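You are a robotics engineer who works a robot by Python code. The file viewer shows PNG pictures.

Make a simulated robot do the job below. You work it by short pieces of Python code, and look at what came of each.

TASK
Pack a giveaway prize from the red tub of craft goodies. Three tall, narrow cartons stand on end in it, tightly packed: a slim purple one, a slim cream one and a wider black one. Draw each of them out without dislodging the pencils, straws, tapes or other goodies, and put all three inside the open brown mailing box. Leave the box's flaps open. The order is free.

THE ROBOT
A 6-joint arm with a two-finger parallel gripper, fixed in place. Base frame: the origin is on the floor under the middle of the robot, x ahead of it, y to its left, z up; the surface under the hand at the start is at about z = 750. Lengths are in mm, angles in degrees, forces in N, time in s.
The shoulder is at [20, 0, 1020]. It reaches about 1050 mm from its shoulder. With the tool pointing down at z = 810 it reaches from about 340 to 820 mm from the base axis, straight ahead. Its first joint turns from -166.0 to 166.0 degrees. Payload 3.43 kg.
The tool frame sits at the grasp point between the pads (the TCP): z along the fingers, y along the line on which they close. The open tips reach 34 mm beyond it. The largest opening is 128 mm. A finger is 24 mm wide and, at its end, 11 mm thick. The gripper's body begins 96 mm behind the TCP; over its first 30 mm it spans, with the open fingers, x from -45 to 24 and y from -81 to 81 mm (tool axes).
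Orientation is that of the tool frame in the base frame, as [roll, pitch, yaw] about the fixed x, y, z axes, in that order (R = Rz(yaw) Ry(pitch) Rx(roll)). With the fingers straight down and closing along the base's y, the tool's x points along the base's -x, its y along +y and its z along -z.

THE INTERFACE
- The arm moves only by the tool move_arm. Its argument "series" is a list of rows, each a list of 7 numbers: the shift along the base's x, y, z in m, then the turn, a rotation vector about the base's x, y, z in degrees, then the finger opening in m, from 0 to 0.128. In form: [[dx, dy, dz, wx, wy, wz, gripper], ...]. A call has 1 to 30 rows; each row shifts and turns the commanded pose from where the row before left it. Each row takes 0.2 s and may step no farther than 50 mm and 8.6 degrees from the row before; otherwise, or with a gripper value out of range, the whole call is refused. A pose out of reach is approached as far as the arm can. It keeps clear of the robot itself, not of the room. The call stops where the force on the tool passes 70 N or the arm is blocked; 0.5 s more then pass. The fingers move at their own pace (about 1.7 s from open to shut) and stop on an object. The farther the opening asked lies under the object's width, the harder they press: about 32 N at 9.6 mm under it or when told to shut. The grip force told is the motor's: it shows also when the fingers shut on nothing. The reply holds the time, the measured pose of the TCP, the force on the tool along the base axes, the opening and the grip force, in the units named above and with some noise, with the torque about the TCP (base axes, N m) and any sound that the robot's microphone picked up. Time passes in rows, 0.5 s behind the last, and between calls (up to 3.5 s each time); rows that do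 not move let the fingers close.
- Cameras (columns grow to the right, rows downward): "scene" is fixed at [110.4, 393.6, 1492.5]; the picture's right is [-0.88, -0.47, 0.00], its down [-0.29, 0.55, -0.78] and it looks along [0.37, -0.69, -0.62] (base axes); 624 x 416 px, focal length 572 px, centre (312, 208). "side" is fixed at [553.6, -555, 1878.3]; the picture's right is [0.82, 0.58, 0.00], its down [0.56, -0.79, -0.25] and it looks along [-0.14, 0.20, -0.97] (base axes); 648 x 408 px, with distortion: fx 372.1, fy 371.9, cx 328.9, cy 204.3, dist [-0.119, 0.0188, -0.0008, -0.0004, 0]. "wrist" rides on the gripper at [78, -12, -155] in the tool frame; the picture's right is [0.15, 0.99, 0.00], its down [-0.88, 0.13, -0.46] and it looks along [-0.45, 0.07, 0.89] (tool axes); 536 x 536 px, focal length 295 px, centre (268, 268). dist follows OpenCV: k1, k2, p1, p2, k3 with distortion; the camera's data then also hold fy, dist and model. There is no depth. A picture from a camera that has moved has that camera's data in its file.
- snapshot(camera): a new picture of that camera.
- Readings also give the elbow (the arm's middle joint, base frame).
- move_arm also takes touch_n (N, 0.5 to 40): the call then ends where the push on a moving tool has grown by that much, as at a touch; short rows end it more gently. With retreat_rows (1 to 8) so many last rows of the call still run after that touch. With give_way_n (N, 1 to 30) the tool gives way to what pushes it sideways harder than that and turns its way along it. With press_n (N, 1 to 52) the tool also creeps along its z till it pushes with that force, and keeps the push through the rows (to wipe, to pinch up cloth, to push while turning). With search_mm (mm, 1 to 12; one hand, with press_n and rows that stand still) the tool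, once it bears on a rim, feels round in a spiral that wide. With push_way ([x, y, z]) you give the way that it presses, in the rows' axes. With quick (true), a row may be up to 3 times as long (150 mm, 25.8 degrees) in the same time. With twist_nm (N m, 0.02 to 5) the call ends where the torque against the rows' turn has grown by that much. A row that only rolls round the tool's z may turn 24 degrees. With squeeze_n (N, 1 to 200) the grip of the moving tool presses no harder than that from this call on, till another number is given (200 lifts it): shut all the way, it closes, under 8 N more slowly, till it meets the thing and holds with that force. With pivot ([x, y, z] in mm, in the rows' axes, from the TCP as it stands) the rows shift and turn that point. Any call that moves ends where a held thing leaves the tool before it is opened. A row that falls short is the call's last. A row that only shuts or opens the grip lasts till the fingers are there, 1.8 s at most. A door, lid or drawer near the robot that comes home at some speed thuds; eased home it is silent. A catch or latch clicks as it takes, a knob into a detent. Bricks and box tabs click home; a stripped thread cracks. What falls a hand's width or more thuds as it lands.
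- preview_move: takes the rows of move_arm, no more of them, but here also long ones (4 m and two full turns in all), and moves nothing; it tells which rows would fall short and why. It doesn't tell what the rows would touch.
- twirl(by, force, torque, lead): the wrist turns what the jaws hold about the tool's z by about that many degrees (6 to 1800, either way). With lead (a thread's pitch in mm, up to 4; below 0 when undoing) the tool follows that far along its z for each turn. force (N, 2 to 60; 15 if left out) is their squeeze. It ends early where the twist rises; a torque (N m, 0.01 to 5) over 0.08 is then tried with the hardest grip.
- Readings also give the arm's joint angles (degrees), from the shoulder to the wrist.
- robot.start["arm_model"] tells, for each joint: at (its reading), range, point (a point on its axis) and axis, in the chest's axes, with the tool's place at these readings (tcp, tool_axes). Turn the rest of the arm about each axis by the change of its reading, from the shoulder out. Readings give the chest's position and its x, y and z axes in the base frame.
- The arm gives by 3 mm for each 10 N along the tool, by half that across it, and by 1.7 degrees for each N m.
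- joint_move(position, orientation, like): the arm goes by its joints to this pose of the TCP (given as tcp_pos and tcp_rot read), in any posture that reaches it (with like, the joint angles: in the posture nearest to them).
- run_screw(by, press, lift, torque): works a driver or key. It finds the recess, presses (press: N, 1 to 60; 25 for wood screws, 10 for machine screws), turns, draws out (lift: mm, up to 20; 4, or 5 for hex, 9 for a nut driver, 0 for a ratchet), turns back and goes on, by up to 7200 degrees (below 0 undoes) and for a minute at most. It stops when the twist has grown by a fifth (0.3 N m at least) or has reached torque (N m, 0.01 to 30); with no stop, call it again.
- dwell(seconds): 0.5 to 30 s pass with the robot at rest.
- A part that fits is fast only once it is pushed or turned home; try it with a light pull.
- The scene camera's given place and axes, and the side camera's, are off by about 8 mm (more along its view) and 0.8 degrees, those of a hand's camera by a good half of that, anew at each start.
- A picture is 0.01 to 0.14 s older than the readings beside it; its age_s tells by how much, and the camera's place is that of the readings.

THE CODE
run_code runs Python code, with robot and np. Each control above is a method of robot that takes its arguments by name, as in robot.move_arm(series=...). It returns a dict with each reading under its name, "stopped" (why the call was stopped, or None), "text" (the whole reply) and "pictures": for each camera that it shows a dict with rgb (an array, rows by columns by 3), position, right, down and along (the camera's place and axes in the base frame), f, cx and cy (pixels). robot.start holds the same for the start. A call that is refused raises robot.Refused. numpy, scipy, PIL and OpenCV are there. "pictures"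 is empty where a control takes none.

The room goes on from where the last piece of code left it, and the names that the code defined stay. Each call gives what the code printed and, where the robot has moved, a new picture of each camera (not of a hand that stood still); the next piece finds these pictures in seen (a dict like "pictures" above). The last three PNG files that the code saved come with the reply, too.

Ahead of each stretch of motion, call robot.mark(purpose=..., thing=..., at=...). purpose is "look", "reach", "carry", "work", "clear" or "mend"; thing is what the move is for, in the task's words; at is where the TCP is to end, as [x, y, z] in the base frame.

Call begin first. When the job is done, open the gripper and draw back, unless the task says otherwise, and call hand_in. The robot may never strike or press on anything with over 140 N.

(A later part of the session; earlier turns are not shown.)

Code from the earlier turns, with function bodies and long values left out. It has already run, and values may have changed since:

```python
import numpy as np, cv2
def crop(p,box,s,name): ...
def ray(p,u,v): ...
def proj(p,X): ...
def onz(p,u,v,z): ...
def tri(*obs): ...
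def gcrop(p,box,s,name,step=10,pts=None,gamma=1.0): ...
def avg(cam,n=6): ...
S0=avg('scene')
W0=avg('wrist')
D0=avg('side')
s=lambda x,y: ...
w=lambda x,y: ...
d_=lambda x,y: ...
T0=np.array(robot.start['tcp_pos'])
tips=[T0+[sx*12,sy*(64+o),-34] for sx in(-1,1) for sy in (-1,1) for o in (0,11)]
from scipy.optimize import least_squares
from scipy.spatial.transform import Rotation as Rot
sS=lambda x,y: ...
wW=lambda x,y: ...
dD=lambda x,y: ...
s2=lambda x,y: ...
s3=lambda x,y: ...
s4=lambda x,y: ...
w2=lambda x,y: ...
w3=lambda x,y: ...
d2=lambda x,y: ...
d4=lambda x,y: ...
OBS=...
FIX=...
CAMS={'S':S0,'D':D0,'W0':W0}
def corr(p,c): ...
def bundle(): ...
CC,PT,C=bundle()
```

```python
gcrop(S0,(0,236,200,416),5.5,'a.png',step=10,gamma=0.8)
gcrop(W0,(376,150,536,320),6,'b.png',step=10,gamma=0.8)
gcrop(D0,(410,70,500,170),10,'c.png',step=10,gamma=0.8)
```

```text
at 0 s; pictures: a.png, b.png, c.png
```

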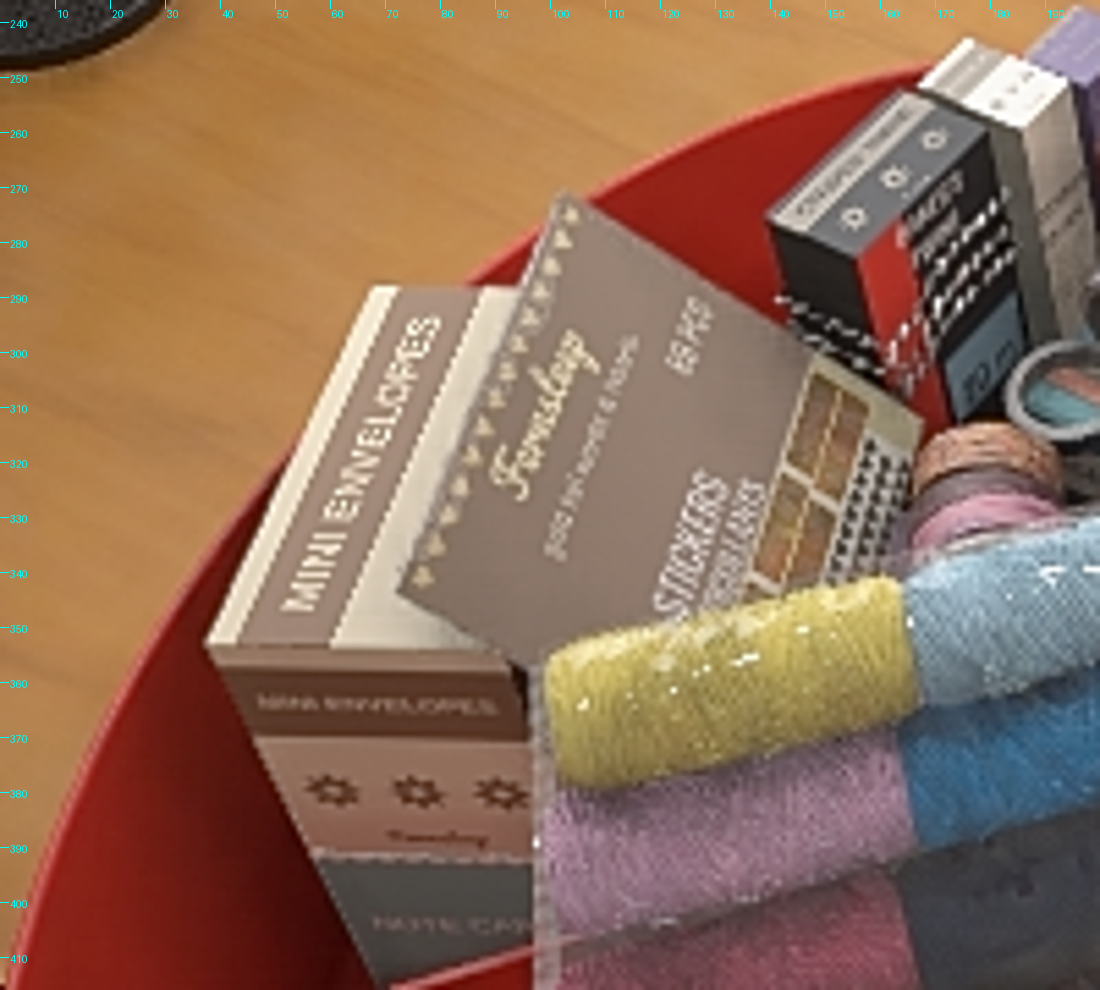

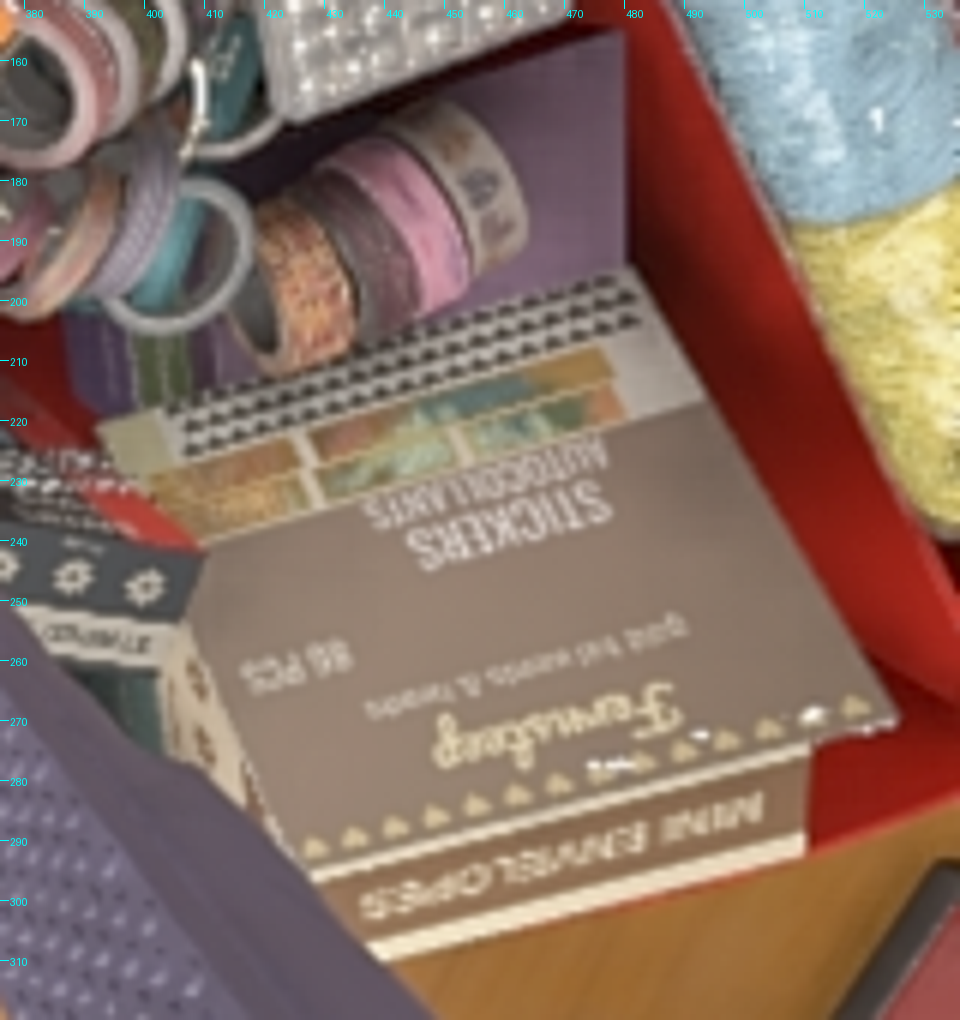

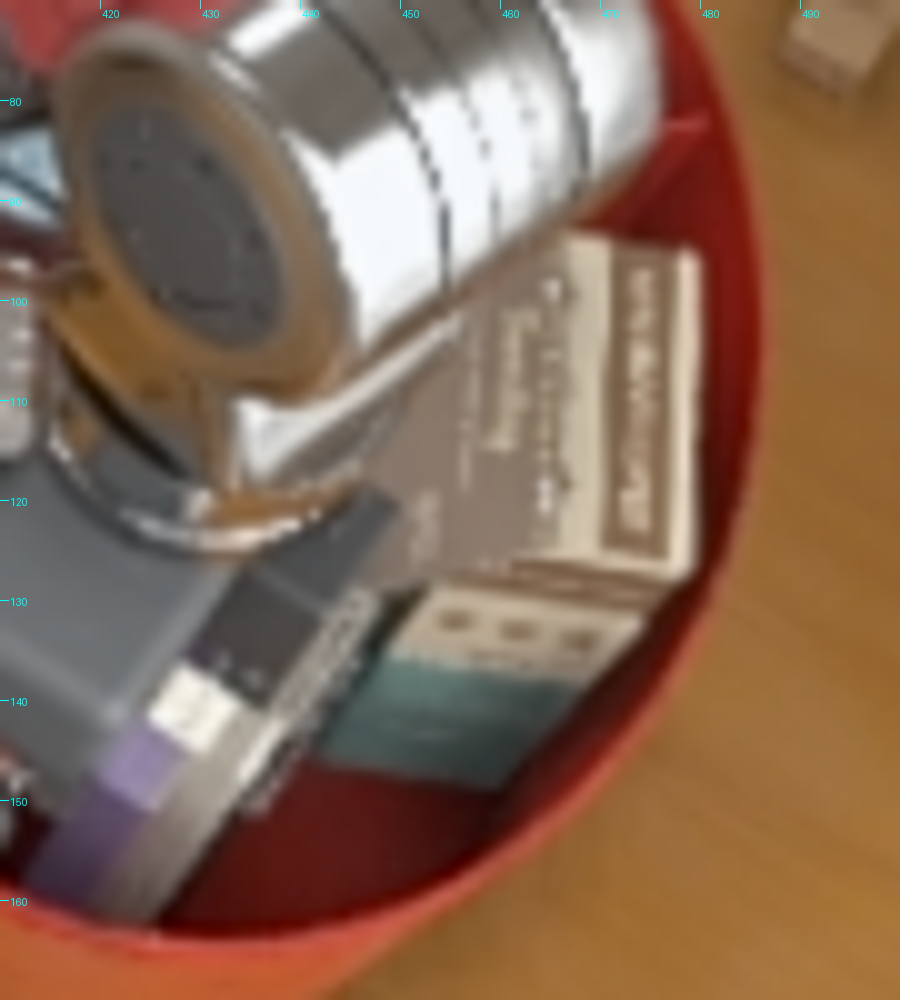

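```python
gcrop(S0,(80,256,310,416),4.5,'a.png',step=10,gamma=0.8)
gcrop(W0,(356,10,536,260),4,'b.png',step=10,gamma=0.8)
gcrop(S0,(170,0,330,80),6,'c.png',step=10,gamma=0.7)
```

```text
at 0 s; pictures: a.png, b.png, c.png
```

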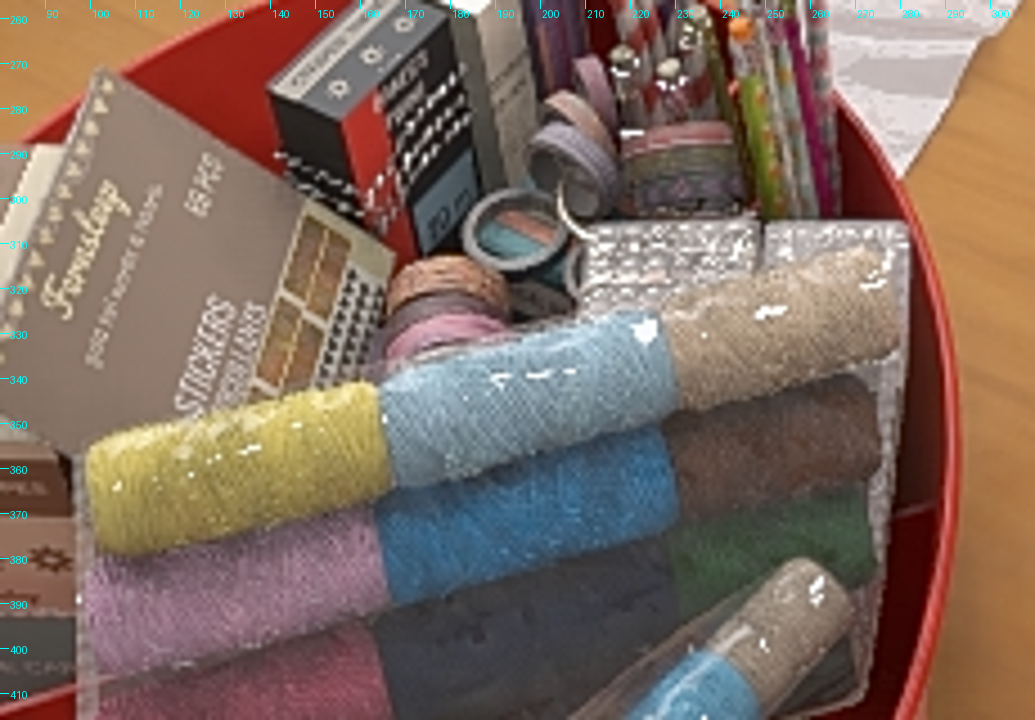

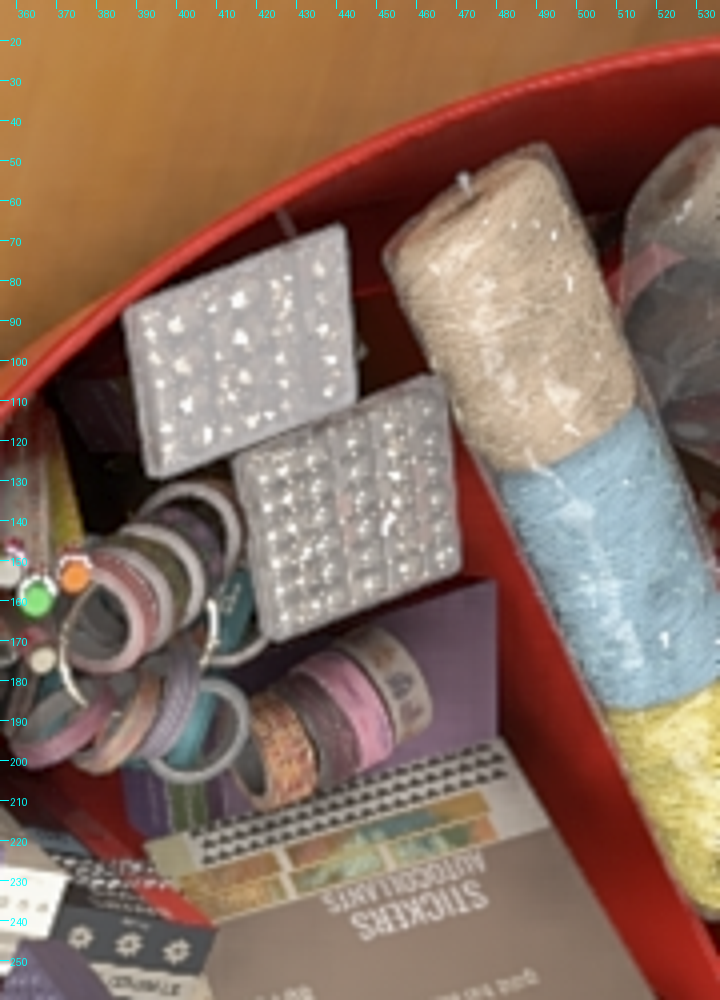

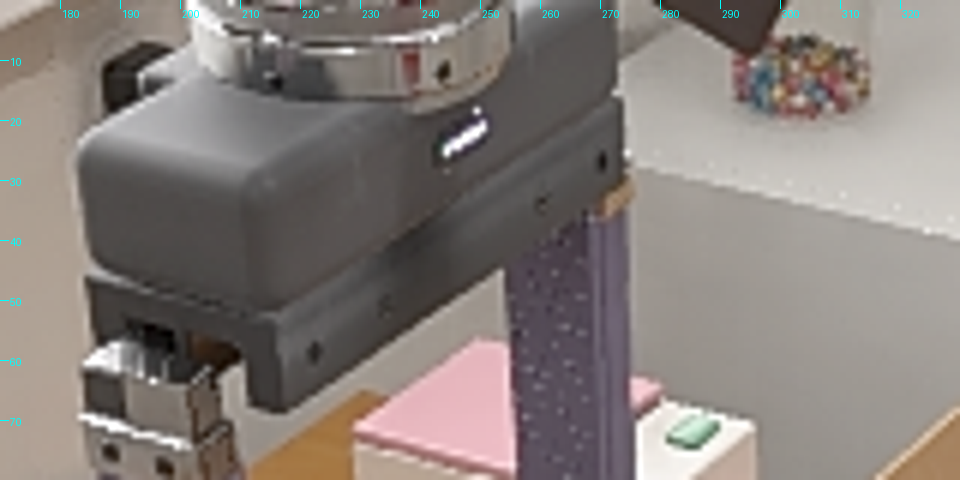

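```python
S=C['S'];W=C['W0'];D=C['D']
sa=lambda x,y:(S,x/5.5,236+y/5.5); wa=lambda x,y:(W,376+x/6,150+y/6); da=lambda x,y:(D,410+x/10,70+y/10)
sb=lambda x,y:(S,80+x/4.5,256+y/4.5); wb=lambda x,y:(W,356+x/4,10+y/4)
for n,o in {'stk top +y':(sa(396,597),wa(900,722)),'stk top -y':(sa(563,190),wa(305,885),da(555,555)),'stk bot -y':(sa(922,420),wa(97,425)),
 'env +x+y':(sa(205,645),wa(805,853),da(698,252)),'env +x-y':(sa(372,287),da(693,575)),
 'twine y/b':(sb(382,400),wb(670,700)),'twine b/t':(sb(668,335),wb(575,450)),
 'tape orange':(sb(447,270),wb(285,750)),'tape pinkring':(sb(595,75),wb(70,745)),'tape lilac':(sb(575,135),wb(178,720)),'tape grey':(sb(515,232),wb(200,732))}.items():
    print(n,*tri(*o))
# straws: a line from each view
def plane(p,a,b):
    o,d1=ray(p,*a);_,d2=ray(p,*b);n=np.cross(d1,d2);n/=np.linalg.norm(n);return n,n@o
def line_at(pl1,pl2,z):
    A=np.array([pl1[0],pl2[0],[0,0,1]]);return np.linalg.solve(A,[pl1[1],pl2[1],z])
p1=plane(S,sS(733,190)[1:],sS(825,490)[1:]);p2=plane(W,wW(372,283)[1:],wW(315,70)[1:])
for z in (947,920,900,860): print('straw1',line_at(p1,p2,z))
p1=plane(S,sS(770,158)[1:],sS(850,460)[1:]);p2=plane(W,wW(308,267)[1:],wW(258,60)[1:])
for z in (947,920,900,860): print('straw2',line_at(p1,p2,z))
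# carton verticality
p1=plane(S,sS(503,445)[1:],sS(568,780)[1:]);p2=plane(W,wW(615,393)[1:],wW(365,130)[1:])
for z in (920,860,800): print('cream edge',line_at(p1,p2,z))
# rim
for z in (850,870,890):
    print(z,[onz(W,*q,z)[:2].round().tolist() for q in [(308,205),(320,255),(345,284),(330,135)]],[onz(D,*q,z)[:2].round().tolist() for q in [(396.5,149.5),(410,159.5),(425,164.5),(445,164),(460,156)]])
# finger step
print('step',[onz(S,*s2(*q)[1:],z) for q in [(277,447)] for z in (1095,1100,1105)])
print(onz(D,410+33,70+33,1350),onz(D,410+13,70+11,1350),onz(D,410+66,70+12,1350))
```

```text
stk top +y [545.1 168.3 940.2] [0.5, 0.5]
stk top -y [598.5  62.2 941.1] [0.3, 2.3, 2.1]
stk bot -y [531.7  28.7 857.7] [0.4, 0.4]
env +x+y [587.1 188.4 919.7] [0.5, 0.7, 0.5]
env +x-y [636.4  94.3 917.5] [0.1, 0.1]
twine y/b [452.3 115.  935.4] [0.7, 0.7]
twine b/t [399.8  61.  933.6] [1.3, 1.3]
tape orange [489.6  45.8 891.5] [2.1, 2.1]
tape pinkring [491.6 -28.3 907.1] [1.8, 1.8]
tape lilac [479.3  -1.6 911.6] [1.7, 1.7]
tape grey [487.4  20.3 884.4] [0.0, 0.0]
straw1 [511.9 -64.9 947. ]
straw1 [505.9 -63.6 920. ]
straw1 [501.5 -62.6 900. ]
straw1 [492.7 -60.7 860. ]
straw2 [510.6 -73.3 947. ]
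straw2 [505.4 -71.7 920. ]
straw2 [501.6 -70.5 900. ]
straw2 [494.  -68.1 860. ]
cream edge [527.8 -21.3 920. ]
cream edge [527.5 -21.3 860. ]
cream edge [527.3 -21.3 800. ]
850 [[529.0, -91.0], [601.0, -57.0], [644.0, -6.0], [438.0, -83.0]] [[470.0, -77.0], [520.0, -80.0], [565.0, -67.0], [614.0, -30.0], [639.0, 19.0]]
870 [[524.0, -95.0], [592.0, -62.0], [633.0, -14.0], [438.0, -87.0]] [[472.0, -86.0], [521.0, -89.0], [565.0, -77.0], [613.0, -40.0], [637.0, 8.0]]
890 [[519.0, -98.0], [584.0, -68.0], [623.0, -22.0], [437.0, -91.0]] [[473.0, -95.0], [521.0, -99.0], [565.0, -86.0], [612.0, -51.0], [635.0, -3.0]]
step [array([ 511. ,  -86.2, 1095. ]), array([ 505.9,  -80.1, 1100. ]), array([ 500.8,  -74. , 1105. ])]
[ 527.9 -193.4 1350. ] [ 480.2 -177.5 1350. ] [ 553.8 -124.3 1350. ]
at 0 s; pictures: none, as the robot has not moved
```

```python
def onplane(p,u,v,ax,val):
    o,d=ray(p,u,v); return o+d*(val-o[ax])/d[ax]
sc=lambda x,y:(170+x/6,y/6)
print('rail corner +y', onplane(S,*sc(283,412),2,1097.6+96)-T0, onplane(S,*sc(278,315),0,510.1-20)-T0)
print('rail corner -y', onplane(S,*sc(622,95),0,510.1-20)-T0)
print('body', onplane(S,*sc(255,195),0,510.1-22)-T0, onplane(S,*sc(80,150),1,-151.5+66)-T0)
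for yy in (0,15,30,45): print('conn',yy,onplane(S,*sc(103,85),1,-151.5+yy)-T0)
print(tri((S,*sc(115,65)),(D,*dD(770,185)[1:]))[0]-T0,tri((S,*sc(115,65)),(D,*dD(770,185)[1:]))[1])
print('side body corner', [onplane(D,*dD(440,440)[1:],2,z)-T0 for z in (1240,1255)])
print('finger step', onplane(S,*s2(277,447)[1:],0,498.1)-T0)

def Rgrip(th):
    t=np.radians(th); z=np.array([0,-np.sin(t),-np.cos(t)]); x=np.array([0,np.cos(t),-np.sin(t)])
    return Rot.from_matrix(np.c_[x,np.cross(z,x),z])
def Rplace(ph):
    t=np.radians(ph); z=np.array([np.sin(t),0,-np.cos(t)]); x=np.array([np.cos(t),0,np.sin(t)])
    return Rot.from_matrix(np.c_[x,np.cross(z,x),z])
def Rof(r): return Rot.from_euler('xyz',r['tcp_rot'],degrees=True)
CMD={'p':np.array(robot.start['tcp_pos'],float),'R':Rof(robot.start),'g':128.}
def torows(poses,start=None):
    p,R=(CMD['p'],CMD['R']) if start is None else start; rows=[]
    for q,Q,g in poses:
        rows.append([*map(float,(np.array(q)-p)/1000),*map(float,(Q*R.inv()).as_rotvec(degrees=True)),float(g)/1000]); p,R=np.array(q,float),Q
    return rows
test=[([553,60,975],Rgrip(40),42),([553,19,916],Rgrip(40),42),([553,19,1130],Rgrip(40),29),([365,-665,1150],Rplace(15),29),([355,-665,880],Rplace(15),29),([338,-665,795],Rplace(3),29),([338,-551,790],Rplace(3),29)]
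print(robot.preview_move(series=torows(test))['text'])
```

```text
rail corner +y [-22.8  65.3  96. ] [-20.   60.1 113.1]
rail corner -y [-20.  -67.2 112.4]
body [-22.   65.7 139.2] [ 17.7  66.  140.1]
conn 0 [ 66.1   0.  121.2]
conn 15 [ 53.4  15.  128.6]
conn 30 [ 40.6  30.  136.1]
conn 45 [ 27.9  45.  143.5]
[ 44.8  15.2 133.3] [3.8, 3.8]
side body corner [array([ 21.1, -63.7, 142.4]), array([ 21.5, -71.6, 157.4])]
finger step [-12.   80.8  10.1]
would fall short: row 4 (row 4: the arm is stretched; short by 13.0 mm and 2.0 degrees; another posture of the arm reaches the last pose)
at 0 s; pictures: scene, wrist, side
```

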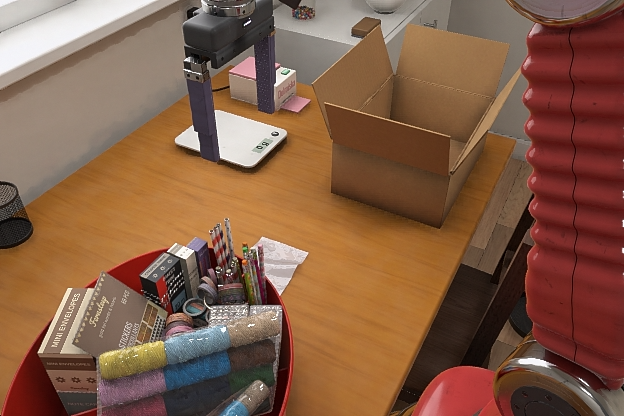

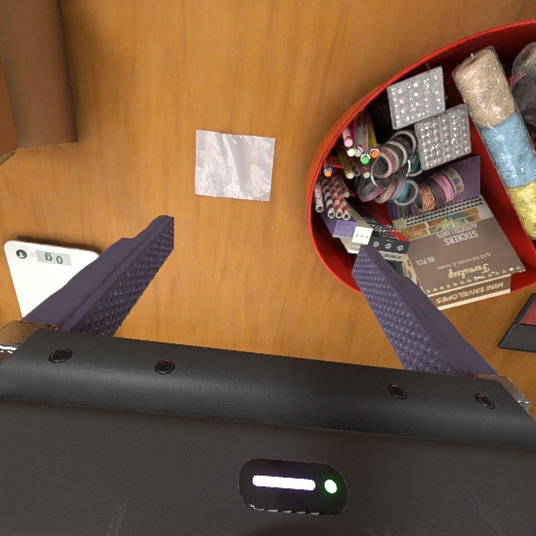

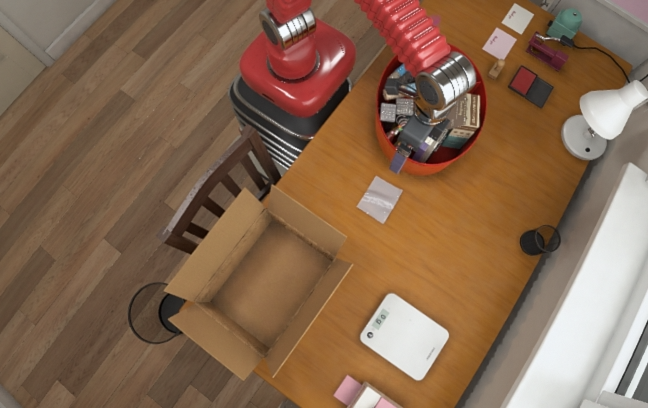

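```python
from scipy.spatial.transform import Slerp
from scipy.interpolate import BSpline
def bspl(ctrl,n=400,k=2):
    ctrl=np.array(ctrl,float); k=min(k,len(ctrl)-1)
    t=np.r_[[0]*k,np.linspace(0,1,len(ctrl)-k+1),[1]*k]
    P=BSpline(t,ctrl,k)(np.linspace(0,1,4*n))
    L=np.r_[0,np.cumsum(np.linalg.norm(np.diff(P,axis=0),axis=1))]
    u=np.linspace(0,L[-1],n)
    return np.c_[[np.interp(u,L,P[:,i]) for i in range(3)]].T,u
def sstep(x,a=0.25):
    x=np.clip(x,0,1); v=1/(1-a)
    return np.where(x<a,v*x*x/(2*a),np.where(x>1-a,1-v*(1-x)**2/(2*a),v*(x-a/2)))
def timed(P,Rs,vmax=220.,wmax=39.,acc=350.):
    # P dense positions, Rs dense rotations; vmax may be an array; gives poses 0.2 s apart
    dp=np.linalg.norm(np.diff(P,axis=0),axis=1); da=np.degrees((Rs[1:]*Rs[:-1].inv()).magnitude())
    ds=np.maximum(np.hypot(dp,da*3),1e-6); vm=np.broadcast_to(vmax,len(P))[1:]
    lim=np.minimum(vm*ds/np.maximum(dp,1e-9),wmax*ds/np.maximum(da,1e-9))
    v=np.r_[0,np.minimum(lim[:-1],lim[1:]),0]
    for i in range(1,len(v)): v[i]=min(v[i],np.sqrt(v[i-1]**2+2*acc*ds[i-1]))
    for i in range(len(v)-2,-1,-1): v[i]=min(v[i],np.sqrt(v[i+1]**2+2*acc*ds[i]))
    t=np.r_[0,np.cumsum(2*ds/(v[1:]+v[:-1]))]; n=int(np.ceil(t[-1]/0.2))
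    tt=np.linspace(0,t[-1],n+1)[1:]; tt[-1]=t[-1]; sl=Slerp(t,Rs)
    return [(np.array([np.interp(x,t,P[:,i]) for i in range(3)]),sl(x)) for x in tt]
def path(ctrl,R1,g,rot=(0,1),p0=None,R0=None,**kw):
    p0=CMD['p'] if p0 is None else p0; R0=CMD['R'] if R0 is None else R0
    P,u=bspl([p0]+list(ctrl)); f=sstep((u/u[-1]-rot[0])/(rot[1]-rot[0]),0.12)
    Rs=Slerp([0,1],Rot.concatenate([R0,R1]))(np.clip(f,0,1))
    if callable(kw.get('vmax')): kw['vmax']=kw['vmax'](P,u)
    return [(p,R,g) for p,R in timed(P,Rs,**kw)]
LOG=[]
def go(poses,**kw):
    assert len(poses)<=30,len(poses)
    r=robot.move_arm(series=torows(poses),**kw); LOG.append(r)
    err=np.array(r['tcp_pos'])-poses[-1][0]
    if r['stopped'] or np.linalg.norm(err)>4:
        CMD.update(p=np.array(r['tcp_pos'],float),R=Rof(r),g=poses[-1][2])
    else: CMD.update(p=np.array(poses[-1][0],float),R=poses[-1][1],g=poses[-1][2])
    print(len(poses),'rows; stopped:',r['stopped'],'err',err,'ang',round(np.degrees((Rof(r)*poses[-1][1].inv()).magnitude()),2)); print(r['text'])
    return r
TH=40; RG=Rgrip(TH); zg=RG.as_matrix()[:,2]
gB=np.array([553.2,-3,890])-34*zg
pre=gB+[0,15,55]
ps=path([[548,20,1075],pre],RG,42,rot=(0,0.95))
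for p,R,g in ps: print(p,p+R.apply([0,0,34]),p+R.apply([78,-12,-155]))
print(robot.preview_move(series=torows(ps))['text'])
robot.mark(purpose='reach',thing='wider black carton',at=gB.round().tolist())
r=go(ps)
```

```text
[ 511.5 -145.1 1096.7] [ 511.6 -145.1 1062.7] [ 433.1 -156.6 1251.6]
[ 514.9 -129.7 1094.3] [ 515.7 -130.5 1060.3] [ 432.7 -132.9 1247.5]
[ 518.5 -113.7 1091.2] [ 520.5 -116.1 1057.4] [ 430.4 -100.5 1240.6]
[ 521.9  -98.3 1087.7] [ 525.  -102.4 1054.1] [ 430.1  -68.  1232.3]
[ 525.4  -83.  1083.5] [ 529.3  -89.  1050.3] [ 432.   -35.6 1222.4]
[ 528.8  -67.9 1078.6] [ 533.3  -75.8 1045.8] [ 436.2   -3.6 1211.1]
[ 532.1  -53.  1072.8] [ 537.   -63.  1040.6] [ 442.6   27.5 1198.3]
[ 535.4  -38.6 1066.1] [ 540.3  -50.5 1034.6] [ 451.1   57.5 1184. ]
[ 538.6  -24.8 1058.2] [ 543.3  -38.6 1027.5] [ 461.6   85.8 1168.2]
[ 541.6  -11.7 1049.1] [ 545.9  -27.4 1019.2] [ 474.   112.  1150.9]
[ 544.5    0.3 1038.5] [ 548.1  -17.1 1009.5] [ 488.   135.7 1132.1]
[ 547.    11.  1026.6] [549.7  -8.  998.5] [ 503.4  156.1 1111.9]
[ 549.3   19.9 1013.2] [550.8  -0.5 986.1] [ 519.8  172.9 1090.5]
[551.4  27.8 996. ] [551.7   6.2 969.8] [ 536.2  186.3 1066.1]
[552.8  32.8 977.6] [552.8  10.9 951.6] [ 540.8  192.2 1046.2]
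[553.2  33.9 971. ] [553.2  12.  945. ] [ 541.2  193.2 1039.6]
every row is in reach
16 rows; stopped: None err [-0.4  0.1 -0.3] ang 0.29
time_s: 4.3
tcp_pos: [552.8, 34.0, 970.7]
tcp_rot: [179.8, 39.9, 90.1]
wrist_force: [-0.3, -0.2, 0.6]
moment: [0.01, -0.03, 0.0]
finger_gap: 41.7
finger_force: 0.1
joint angles: [-20.3, 26.1, 0.0, 98.4, -38.6, 75.3, 127.0]
elbow: [217.0, 73.8, 1361.9]
joints allow a turn about the tool's z of: [40.0, -300.0]
chest position: [0.4, 0.1, 1018.8]
chest axes: [[1.0, -0.0002, -0.0004], [0.0002, 1.0, 0.0], [0.0004, 0.0, 1.0]]
at 4 s; pictures: scene, wrist, side
```

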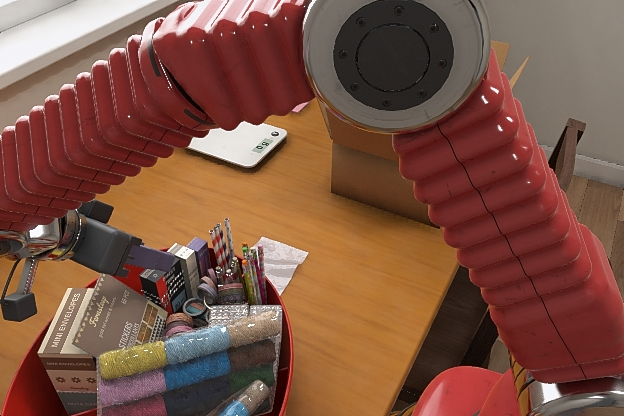

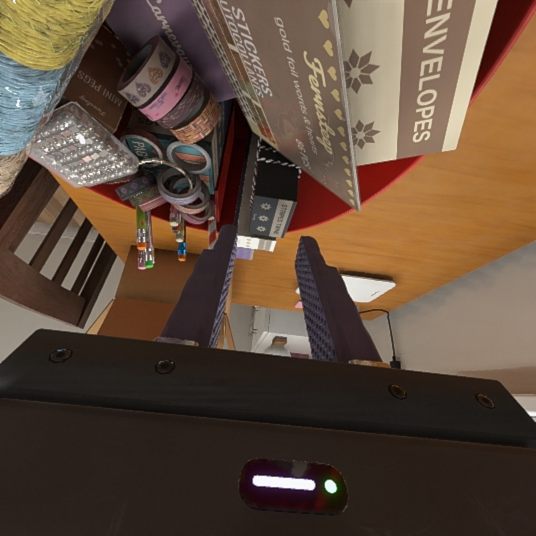

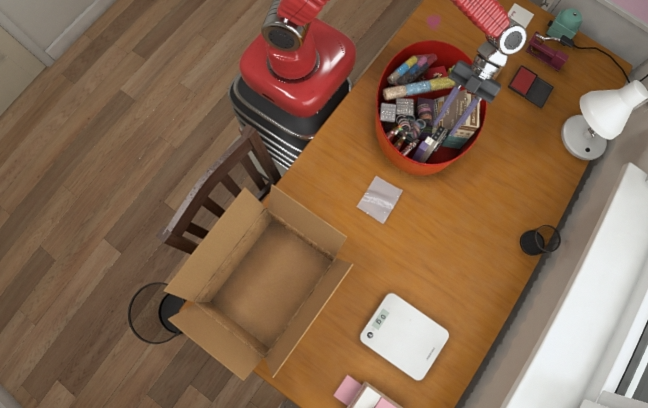

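```python
W1r=avg('wrist');W1=corr(W1r,CC[2]);D1=corr(avg('side'),CC[1]);S1=corr(avg('scene'),CC[0])
cor=[[538.5,30.7,917.7],[568,30.9,917.7],[567.4,-21,917.7],[538.6,-20,917.4],[562.1,-21.4,921.4],[562.5,-42.6,920.5],[544.5,-66.4,921],[598.5,62.2,941.1],[531.7,28.7,857.7],PT['green'],PT['pink'],PT['or1'],PT['or2']]
def tipsof(r):
    g=r['finger_gap']/2
    return [np.array(r['tcp_pos'])+Rof(r).apply([sx*12,sy*g,34]) for sx in(-1,1) for sy in (-1,1)]
gcrop(W1,(200,120,330,280),7,'a.png',pts=proj(W1,cor+tipsof(r)),gamma=0.6)
gcrop(W1,(110,120,380,290),4,'b.png',pts=proj(W1,cor),gamma=0.7)
gcrop(D1,(385,105,465,185),12,'c.png',pts=proj(D1,cor+tipsof(r)),gamma=0.7)
```

```text
at 4 s; pictures: a.png, b.png, c.png
```

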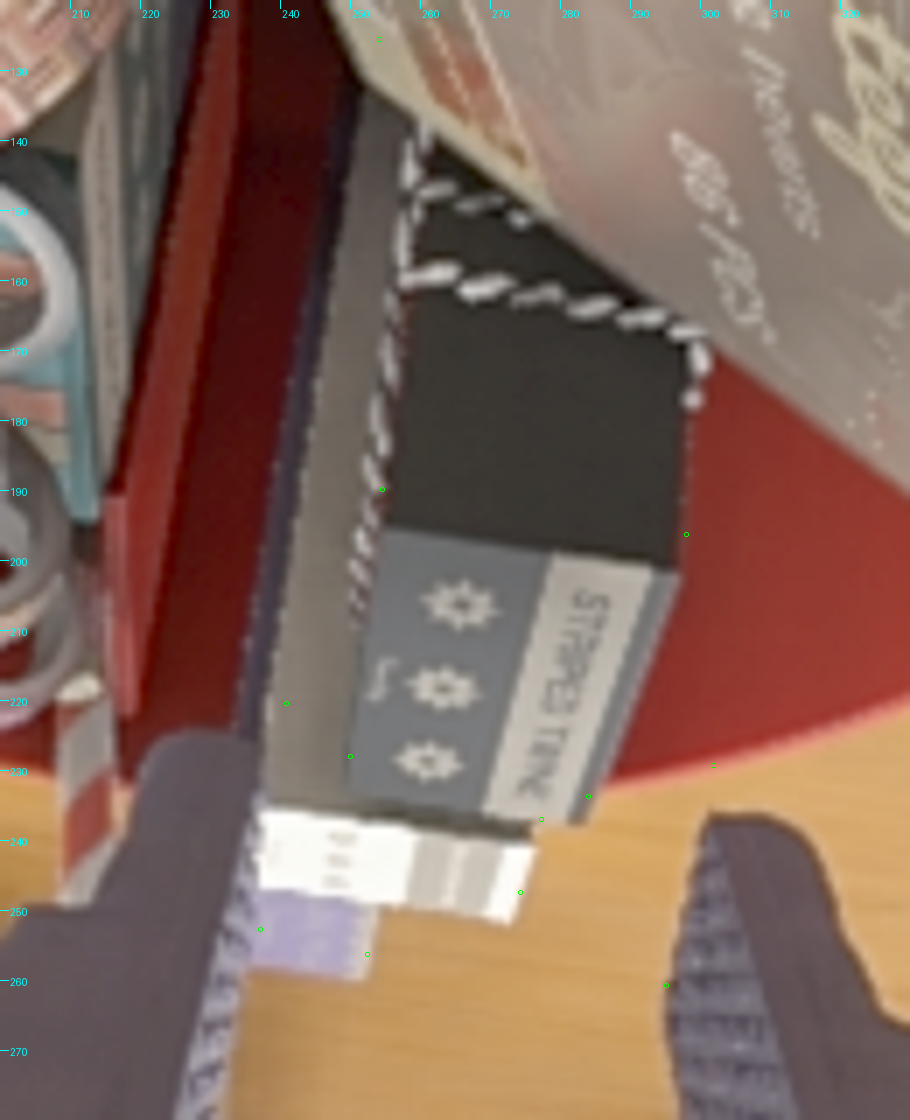

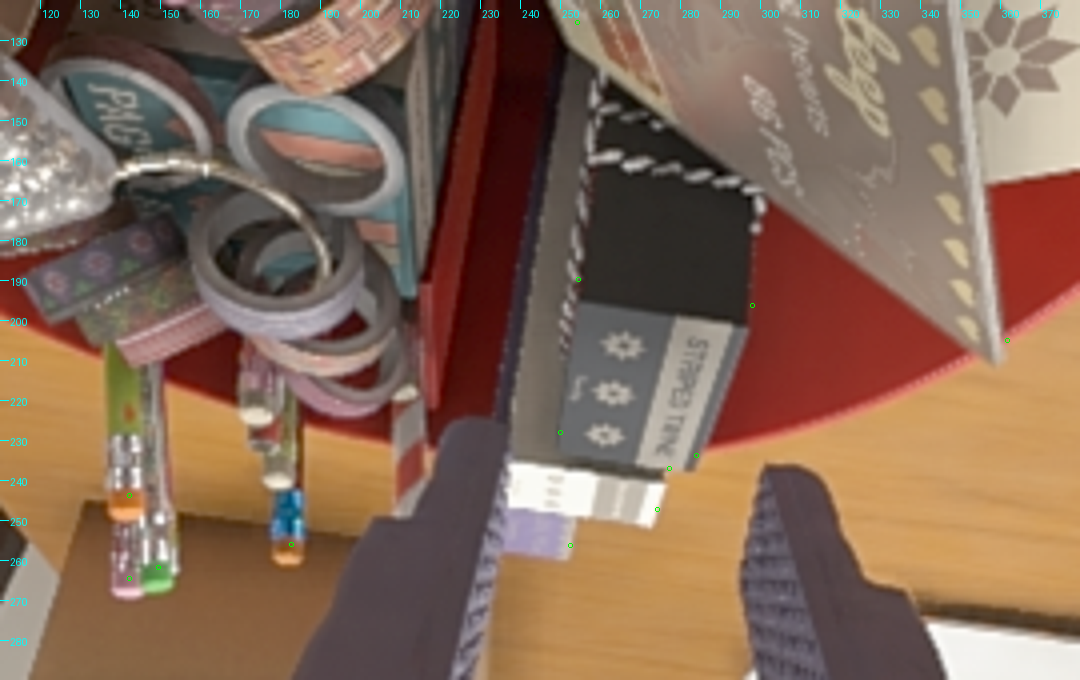

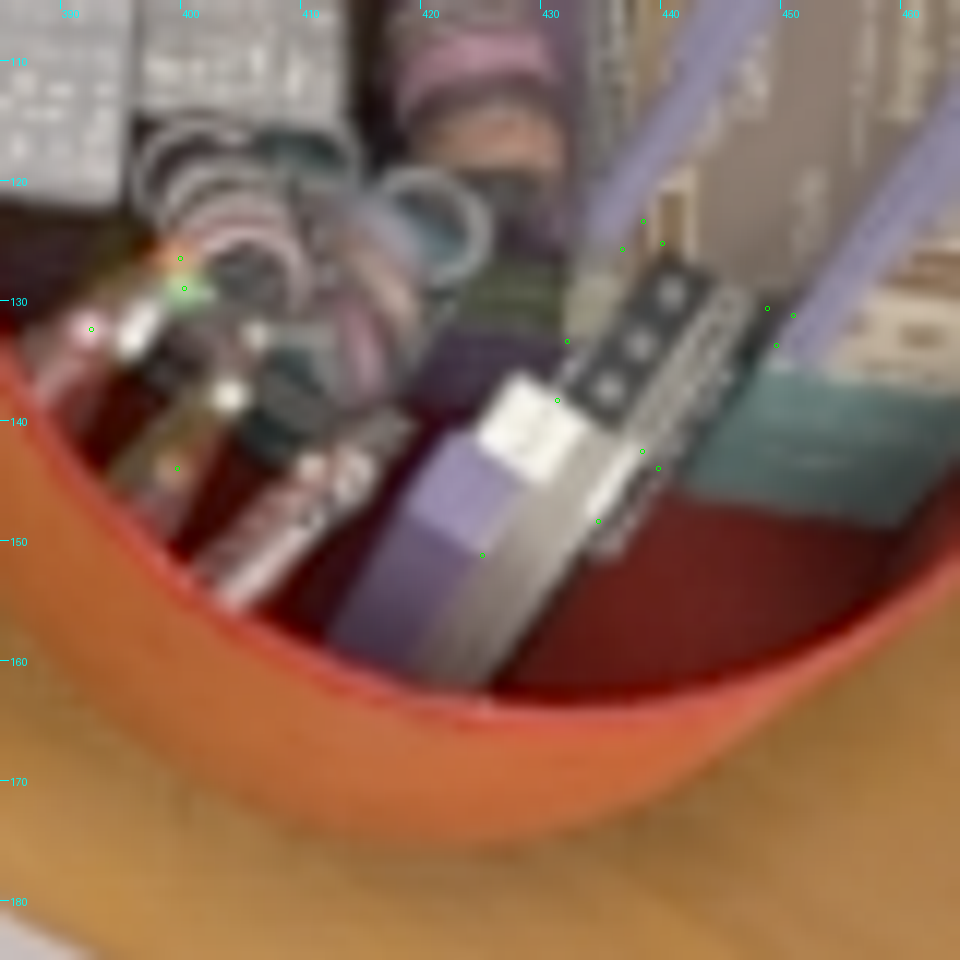

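```python
np.set_printoptions(precision=3,suppress=True)
def intool(p,r):
    Ri=Rof(r).inv(); return Ri.apply(np.array(p['position'])-r['tcp_pos']),Ri.apply(np.array(p['right'])),Ri.apply(np.array(p['along']))
print(intool(W0,robot.start)); print(intool(W1r,r)); print(intool(seen['wrist'],r))
if r['pictures']: print(intool(r['pictures']['wrist'],r))
print(proj(W1,tipsof(r)), proj(W,tipsof(robot.start)))
sn=robot.snapshot(camera='wrist'); print({k:v for k,v in sn.items() if k!='pictures'})
print(W1r['position'],CMD['p']+CMD['R'].apply(intool(W0,robot.start)[0]))
np.set_printoptions(precision=1,suppress=True)
```

```text
(array([  79.6  ,  -12.328, -155.722]), array([0.146, 0.989, 0.001]), array([-0.45 ,  0.065,  0.891]))
(array([  76.39 ,  -12.876, -156.597]), array([0.146, 0.989, 0.002]), array([-0.453,  0.065,  0.889]))
(array([  76.39 ,  -12.876, -156.597]), array([0.146, 0.989, 0.002]), array([-0.453,  0.065,  0.889]))
[[237.278 252.817]
 [295.219 260.731]
 [240.959 220.481]
 [301.98  229.295]] [[174.222 249.982]
 [351.39  273.984]
 [174.498 217.053]
 [360.994 243.779]]
{'stopped': None, 'text': 'taken', 'taken': ''}
[ 539.1  193.  1041.8] [ 540.872  194.928 1039.169]
at 4 s; pictures: none, as the robot has not moved
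```

```python
R00=Rof(robot.start)
MOUNT={k:R00.inv().apply(np.array(W0[k])) for k in ('right','down','along')}
def wcam(p,r):
    q=dict(p);R=Rof(r)
    q['position']=np.array(r['tcp_pos'])+R.apply([78,-12,-155.])
    for k in MOUNT:q[k]=R.apply(MOUNT[k])
    return q
CAMS['W0']=wcam(W0,robot.start);CAMS['W1']=wcam(W1r,r)
v1=lambda x,y:('W1',200+x/7,120+y/7); v2=lambda x,y:('W1',110+x/4,120+y/4)
OBS['B-x+y'].append(v1(383,529));OBS['B-x-y'].append(v1(349,793))
OBS['B+x+y']=[sS(83,588),v1(680,571)];OBS['B+x-y']=[sS(305,380),v1(585,827)]
OBS['C+x+y']=[sS(330,373),v1(537,846)];OBS['C+x-y'].append(v1(514,925));OBS['P+x-y'].append(v1(366,982))
OBS['C-x+y'].append(v1(262,809))
OBS['or1'].append(v2(126,511));OBS['or2'].append(v2(288,559));OBS['green'].append(v2(157,585));OBS['pink'].append(v2(127,593))
OBS['stk']=[('S',563/5.5,236+190/5.5),v2(1000,365)]
for t,uv in zip(tipsof(r),[(235.3,255),(294.7,264),None,(301.5,235)]):
    if uv: FIX.append((t,('W1',*uv)))
CC,PT,C=bundle();S=C['S'];W=C['W0'];D=C['D'];W1=C['W1']
print(np.round(CC,2).tolist())
for n,X in PT.items(): print(n,X,[ (proj(C[c],X)[0]-[u,v]).round(1).tolist() for c,u,v in OBS[n]])
for Xf,(c,u,v) in FIX: print(c,proj(C[c],Xf)[0]-[u,v])
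```

```text
[[-0.76, 4.63, -7.19, -1.18, 0.3, -0.12], [-1.52, -3.67, -2.09, -0.06, 0.36, -0.02], [-0.43, -0.51, -0.51, 0.0, 0.39, -0.02]]
P+x-y [545.3 -66.3 921. ] [[-0.4, -0.2], [-0.1, -0.2], [-0.1, 0.0], [-0.1, -0.1]]
P-x-y [524.7 -65.9 919.5] [[-0.2, -0.1], [-0.0, -0.1]]
P-x+y [524.1 -42.4 920.6] [[0.0, 0.0], [0.0, 0.0]]
C+x-y [562.9 -42.6 921. ] [[0.2, -0.2], [0.1, -0.0], [0.1, -0.1]]
C-x-y [529.1 -42.2 920.6] [[0.2, 0.1], [0.1, 0.2], [0.1, 0.1]]
C-x+y [529.2 -21.4 921. ] [[-0.3, 0.0], [-0.4, 0.5], [0.2, -0.1], [-0.6, -0.1]]
B-x+y [539.4  30.9 917.8] [[-0.1, -0.0], [-0.1, 0.2], [-0.1, -0.1]]
B-x-y [539.4 -20.1 917.9] [[-0.2, -0.4], [-0.1, 0.0], [-0.2, -0.2]]
st1 [512.2 -65.1 947.1] [[0.3, 0.1], [0.1, 0.3]]
st2 [511.1 -73.4 947.8] [[0.2, 0.1], [0.0, 0.2]]
st3 [512.2 -81.5 946.1] [[-0.0, -0.0], [-0.0, -0.0]]
st4 [507.4 -95.6 947.8] [[0.1, 0.0], [0.0, 0.0]]
btn [ 711.8 -564.7  769.5] [[0.3, 0.1], [0.0, 0.2], [0.2, -0.0]]
zero [ 715.1 -500.   768.5] [[-0.1, -0.0], [0.0, -0.0], [-0.0, 0.0]]
shA [ 463.7 -267.3  753. ] [[-0.0, -0.0], [-0.1, 0.0], [0.0, 0.0]]
shB [ 563.3 -265.7  752.1] [[0.0, -0.0], [-0.1, -0.0], [-0.1, 0.1]]
shC [ 555.3 -140.1  756.3] [[0.2, -0.0], [-0.1, 0.4]]
shD [ 457.8 -145.6  751.5] [[-0.0, -0.0], [0.1, -0.0]]
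boxb+x+y [ 509.  -450.2  750.2] [[-0.0, -0.0], [-0.1, 0.0]]
f+y+x [ 505.6 -403.6  986.9] [[-0.0, -0.0], [-0.0, -0.0]]
f+y-x [ 275.3 -402.4  986.7] [[-0.1, 0.0], [-0.2, -0.1]]
f+x+y [ 554.9 -449.7  990.1] [[0.1, 0.0], [0.1, 0.0]]
f+x-y [ 553.  -767.4  990.8] [[-0.1, 0.0], [-0.1, -0.0]]
f-y+x [ 503.4 -813.   986. ] [[0.1, -0.0], [0.1, 0.0]]
f-y-x [ 273.5 -812.2  986.8] [[0.1, -0.0], [0.1, 0.0]]
f-x+y [ 225.1 -447.6  988.7] [[0.1, -0.0], [0.2, 0.1]]
r+x-y [ 505.2 -766.3  879.9] [[-0.1, 0.0], [-0.1, -0.0]]
r-x-y [ 271.7 -763.9  881.3] [[-0.1, 0.0], [-0.1, -0.0]]
r-x+y [ 271.5 -449.4  881.7] [[0.0, -0.0], [0.1, 0.0]]
green [454.  -61.1 942.6] [[-0.1, -0.1], [-0.1, 0.0], [-0.1, -0.3], [-0.0, -0.1]]
pink [441.3 -80.5 938.4] [[0.0, 0.0], [0.1, -0.1], [0.2, 0.1], [0.1, 0.0]]
or1 [447.7 -48.8 931.2] [[-0.1, 0.1], [0.1, -0.3], [0.3, 0.1]]
or2 [474.7 -89.6 920.3] [[-0.0, -0.1], [0.1, -0.2], [0.2, 0.0]]
B+x+y [568.4  31.2 917.9] [[0.1, 0.2], [0.0, 0.1]]
B+x-y [568.  -20.8 917.8] [[0.0, 0.0], [0.0, 0.0]]
C+x+y [562.6 -21.3 921.1] [[0.1, 0.2], [0.1, 0.1]]
stk [598.3  62.8 941.6] [[0.1, 0.2], [0.0, 0.1]]
W0 [ 0.5 -1. ]
W0 [0.2 0.1]
W0 [ 0.5 -1.5]
W0 [ 0.3 -0.3]
S [-0.4 -0.3]
S [-0.2 -0.1]
S [-0.1 -0.1]
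S [0.4 0.1]
D [-0.5 -0.7]
D [-0.5 -0.1]
W1 [0.7 2.8]
W1 [-0.9  1.5]
W1 [-1.  -0.6]
at 4 s; pictures: none, as the robot has not moved
```

```python
gB=np.array([554.1,-5,890])-34*zg
robot.mark(purpose='reach',thing='wider black carton',at=gB.round().tolist())
ps=path([gB+[0,5,25],gB],RG,42,vmax=70,acc=200)
ps.append((gB,RG,0))
r=go(ps,squeeze_n=10)
Wg=corr(wcam(avg('wrist'),r),CC[2])
gcrop(Wg,(170,130,370,330),5,'a.png',gamma=0.6)
gcrop(avg('scene'),(100,200,280,350),6,'b.png')
```

```text
7 rows; stopped: None err [-2.8 -0.1  1.4] ang 0.22
time_s: 7.7
tcp_pos: [551.3, 16.8, 917.4]
tcp_rot: [-180.0, 39.9, 90.2]
wrist_force: [-1.0, -0.5, 1.4]
moment: [0.02, 0.06, 0.03]
finger_gap: 29.6
finger_force: 7.9
joint angles: [-18.6, 29.7, 0.0, 101.7, -40.7, 69.3, 130.4]
elbow: [239.9, 75.1, 1348.8]
joints allow a turn about the tool's z of: [40.0, -300.0]
chest position: [0.4, 0.1, 1018.8]
chest axes: [[1.0, -0.0001, -0.0003], [0.0001, 1.0, 0.0], [0.0003, 0.0, 1.0]]
at 8 s; pictures: scene, wrist, side, a.png, b.png
```

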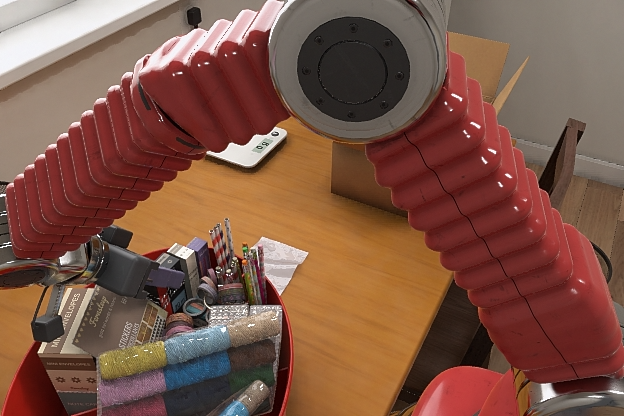

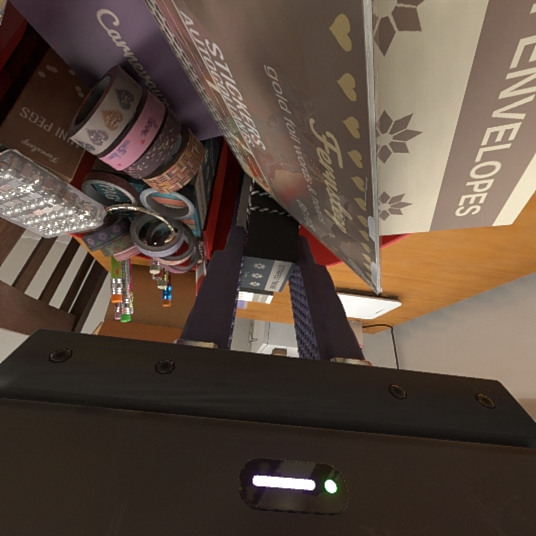

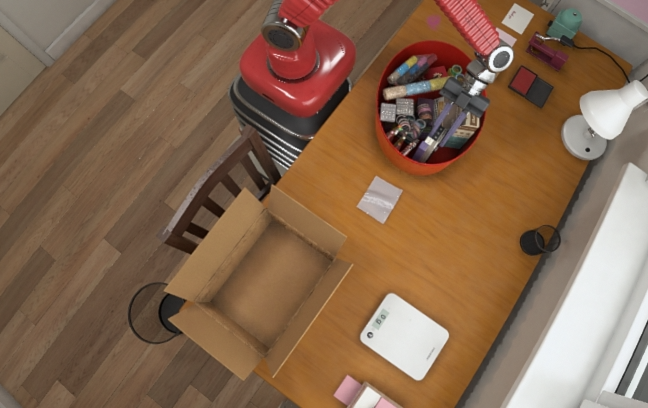

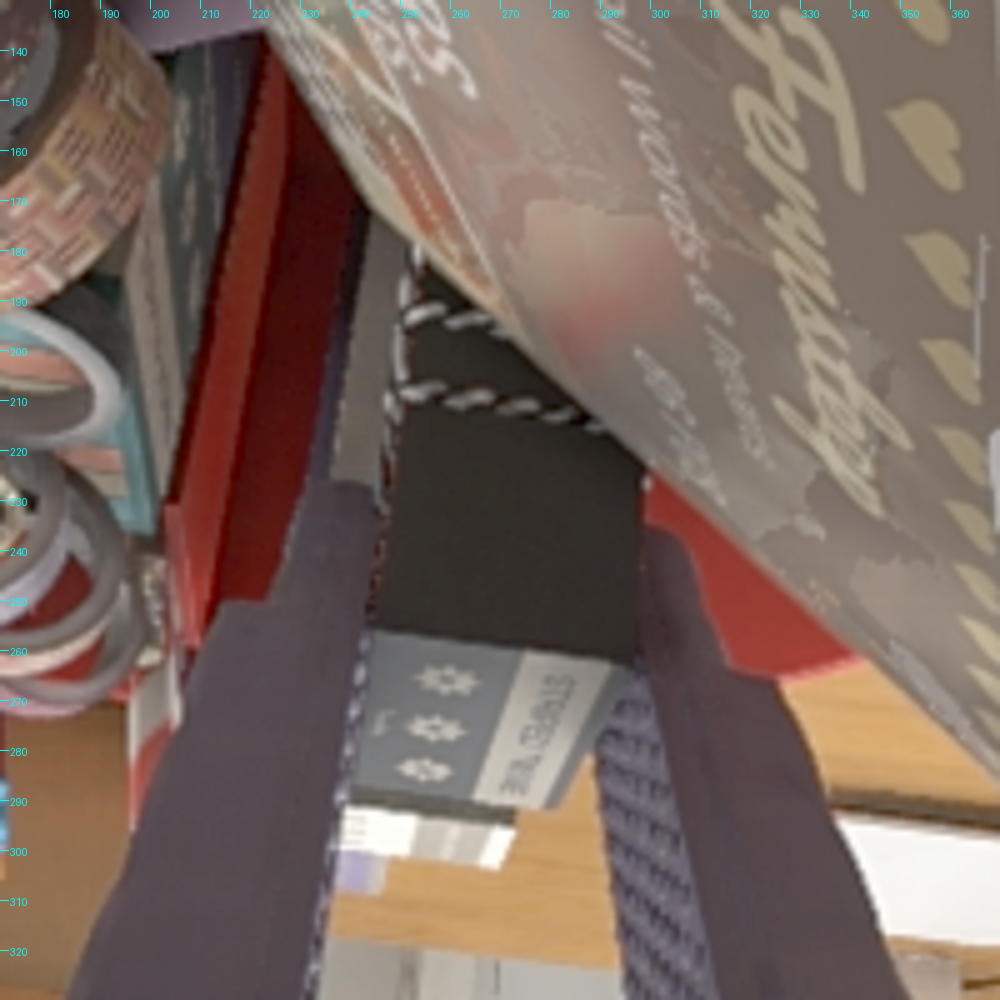

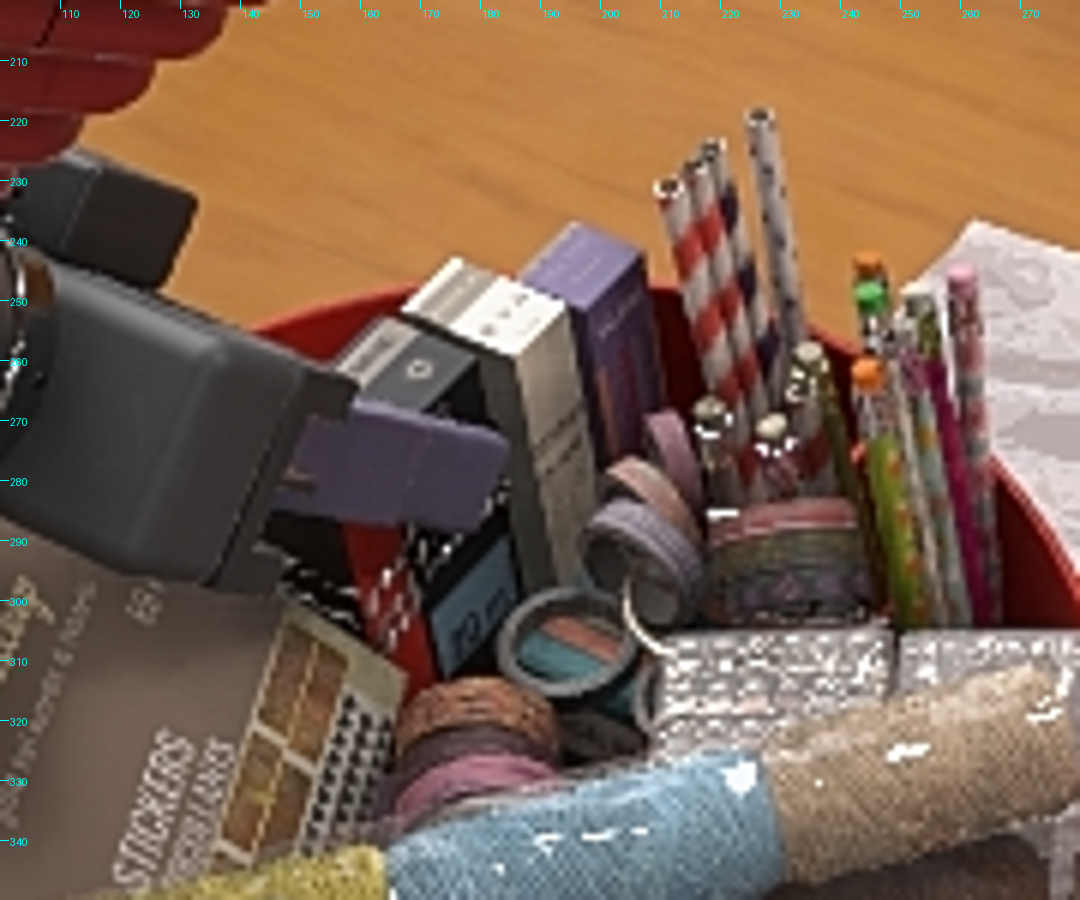

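```python
rgB=r
robot.mark(purpose='carry',thing='wider black carton',at=[338,-665,798])
ps=path([gB+[0.5,0,80]],RG,0,vmax=70,acc=150)
r=go(ps)
Wg=corr(wcam(avg('wrist'),r),CC[2])
gcrop(Wg,(150,60,390,330),4,'a.png',gamma=0.6)
gcrop(avg('scene'),(100,200,280,350),6,'b.png')
```

```text
9 rows; stopped: None err [-3.3  0.8  0.7] ang 0.22
time_s: 9.8
tcp_pos: [551.3, 17.7, 996.7]
tcp_rot: [-180.0, 39.9, 90.2]
wrist_force: [0.3, 0.0, -0.7]
moment: [0.04, 0.0, 0.0]
finger_gap: 29.6
finger_force: 8.2
joint angles: [-18.5, 23.9, 0.0, 97.8, -38.8, 76.6, 123.8]
elbow: [209.8, 62.9, 1367.4]
joints allow a turn about the tool's z of: [40.0, -290.0]
chest position: [0.4, 0.1, 1018.8]
chest axes: [[1.0, -0.0001, -0.0004], [0.0001, 1.0, 0.0], [0.0004, 0.0, 1.0]]
at 10 s; pictures: scene, wrist, side, a.png, b.png
```

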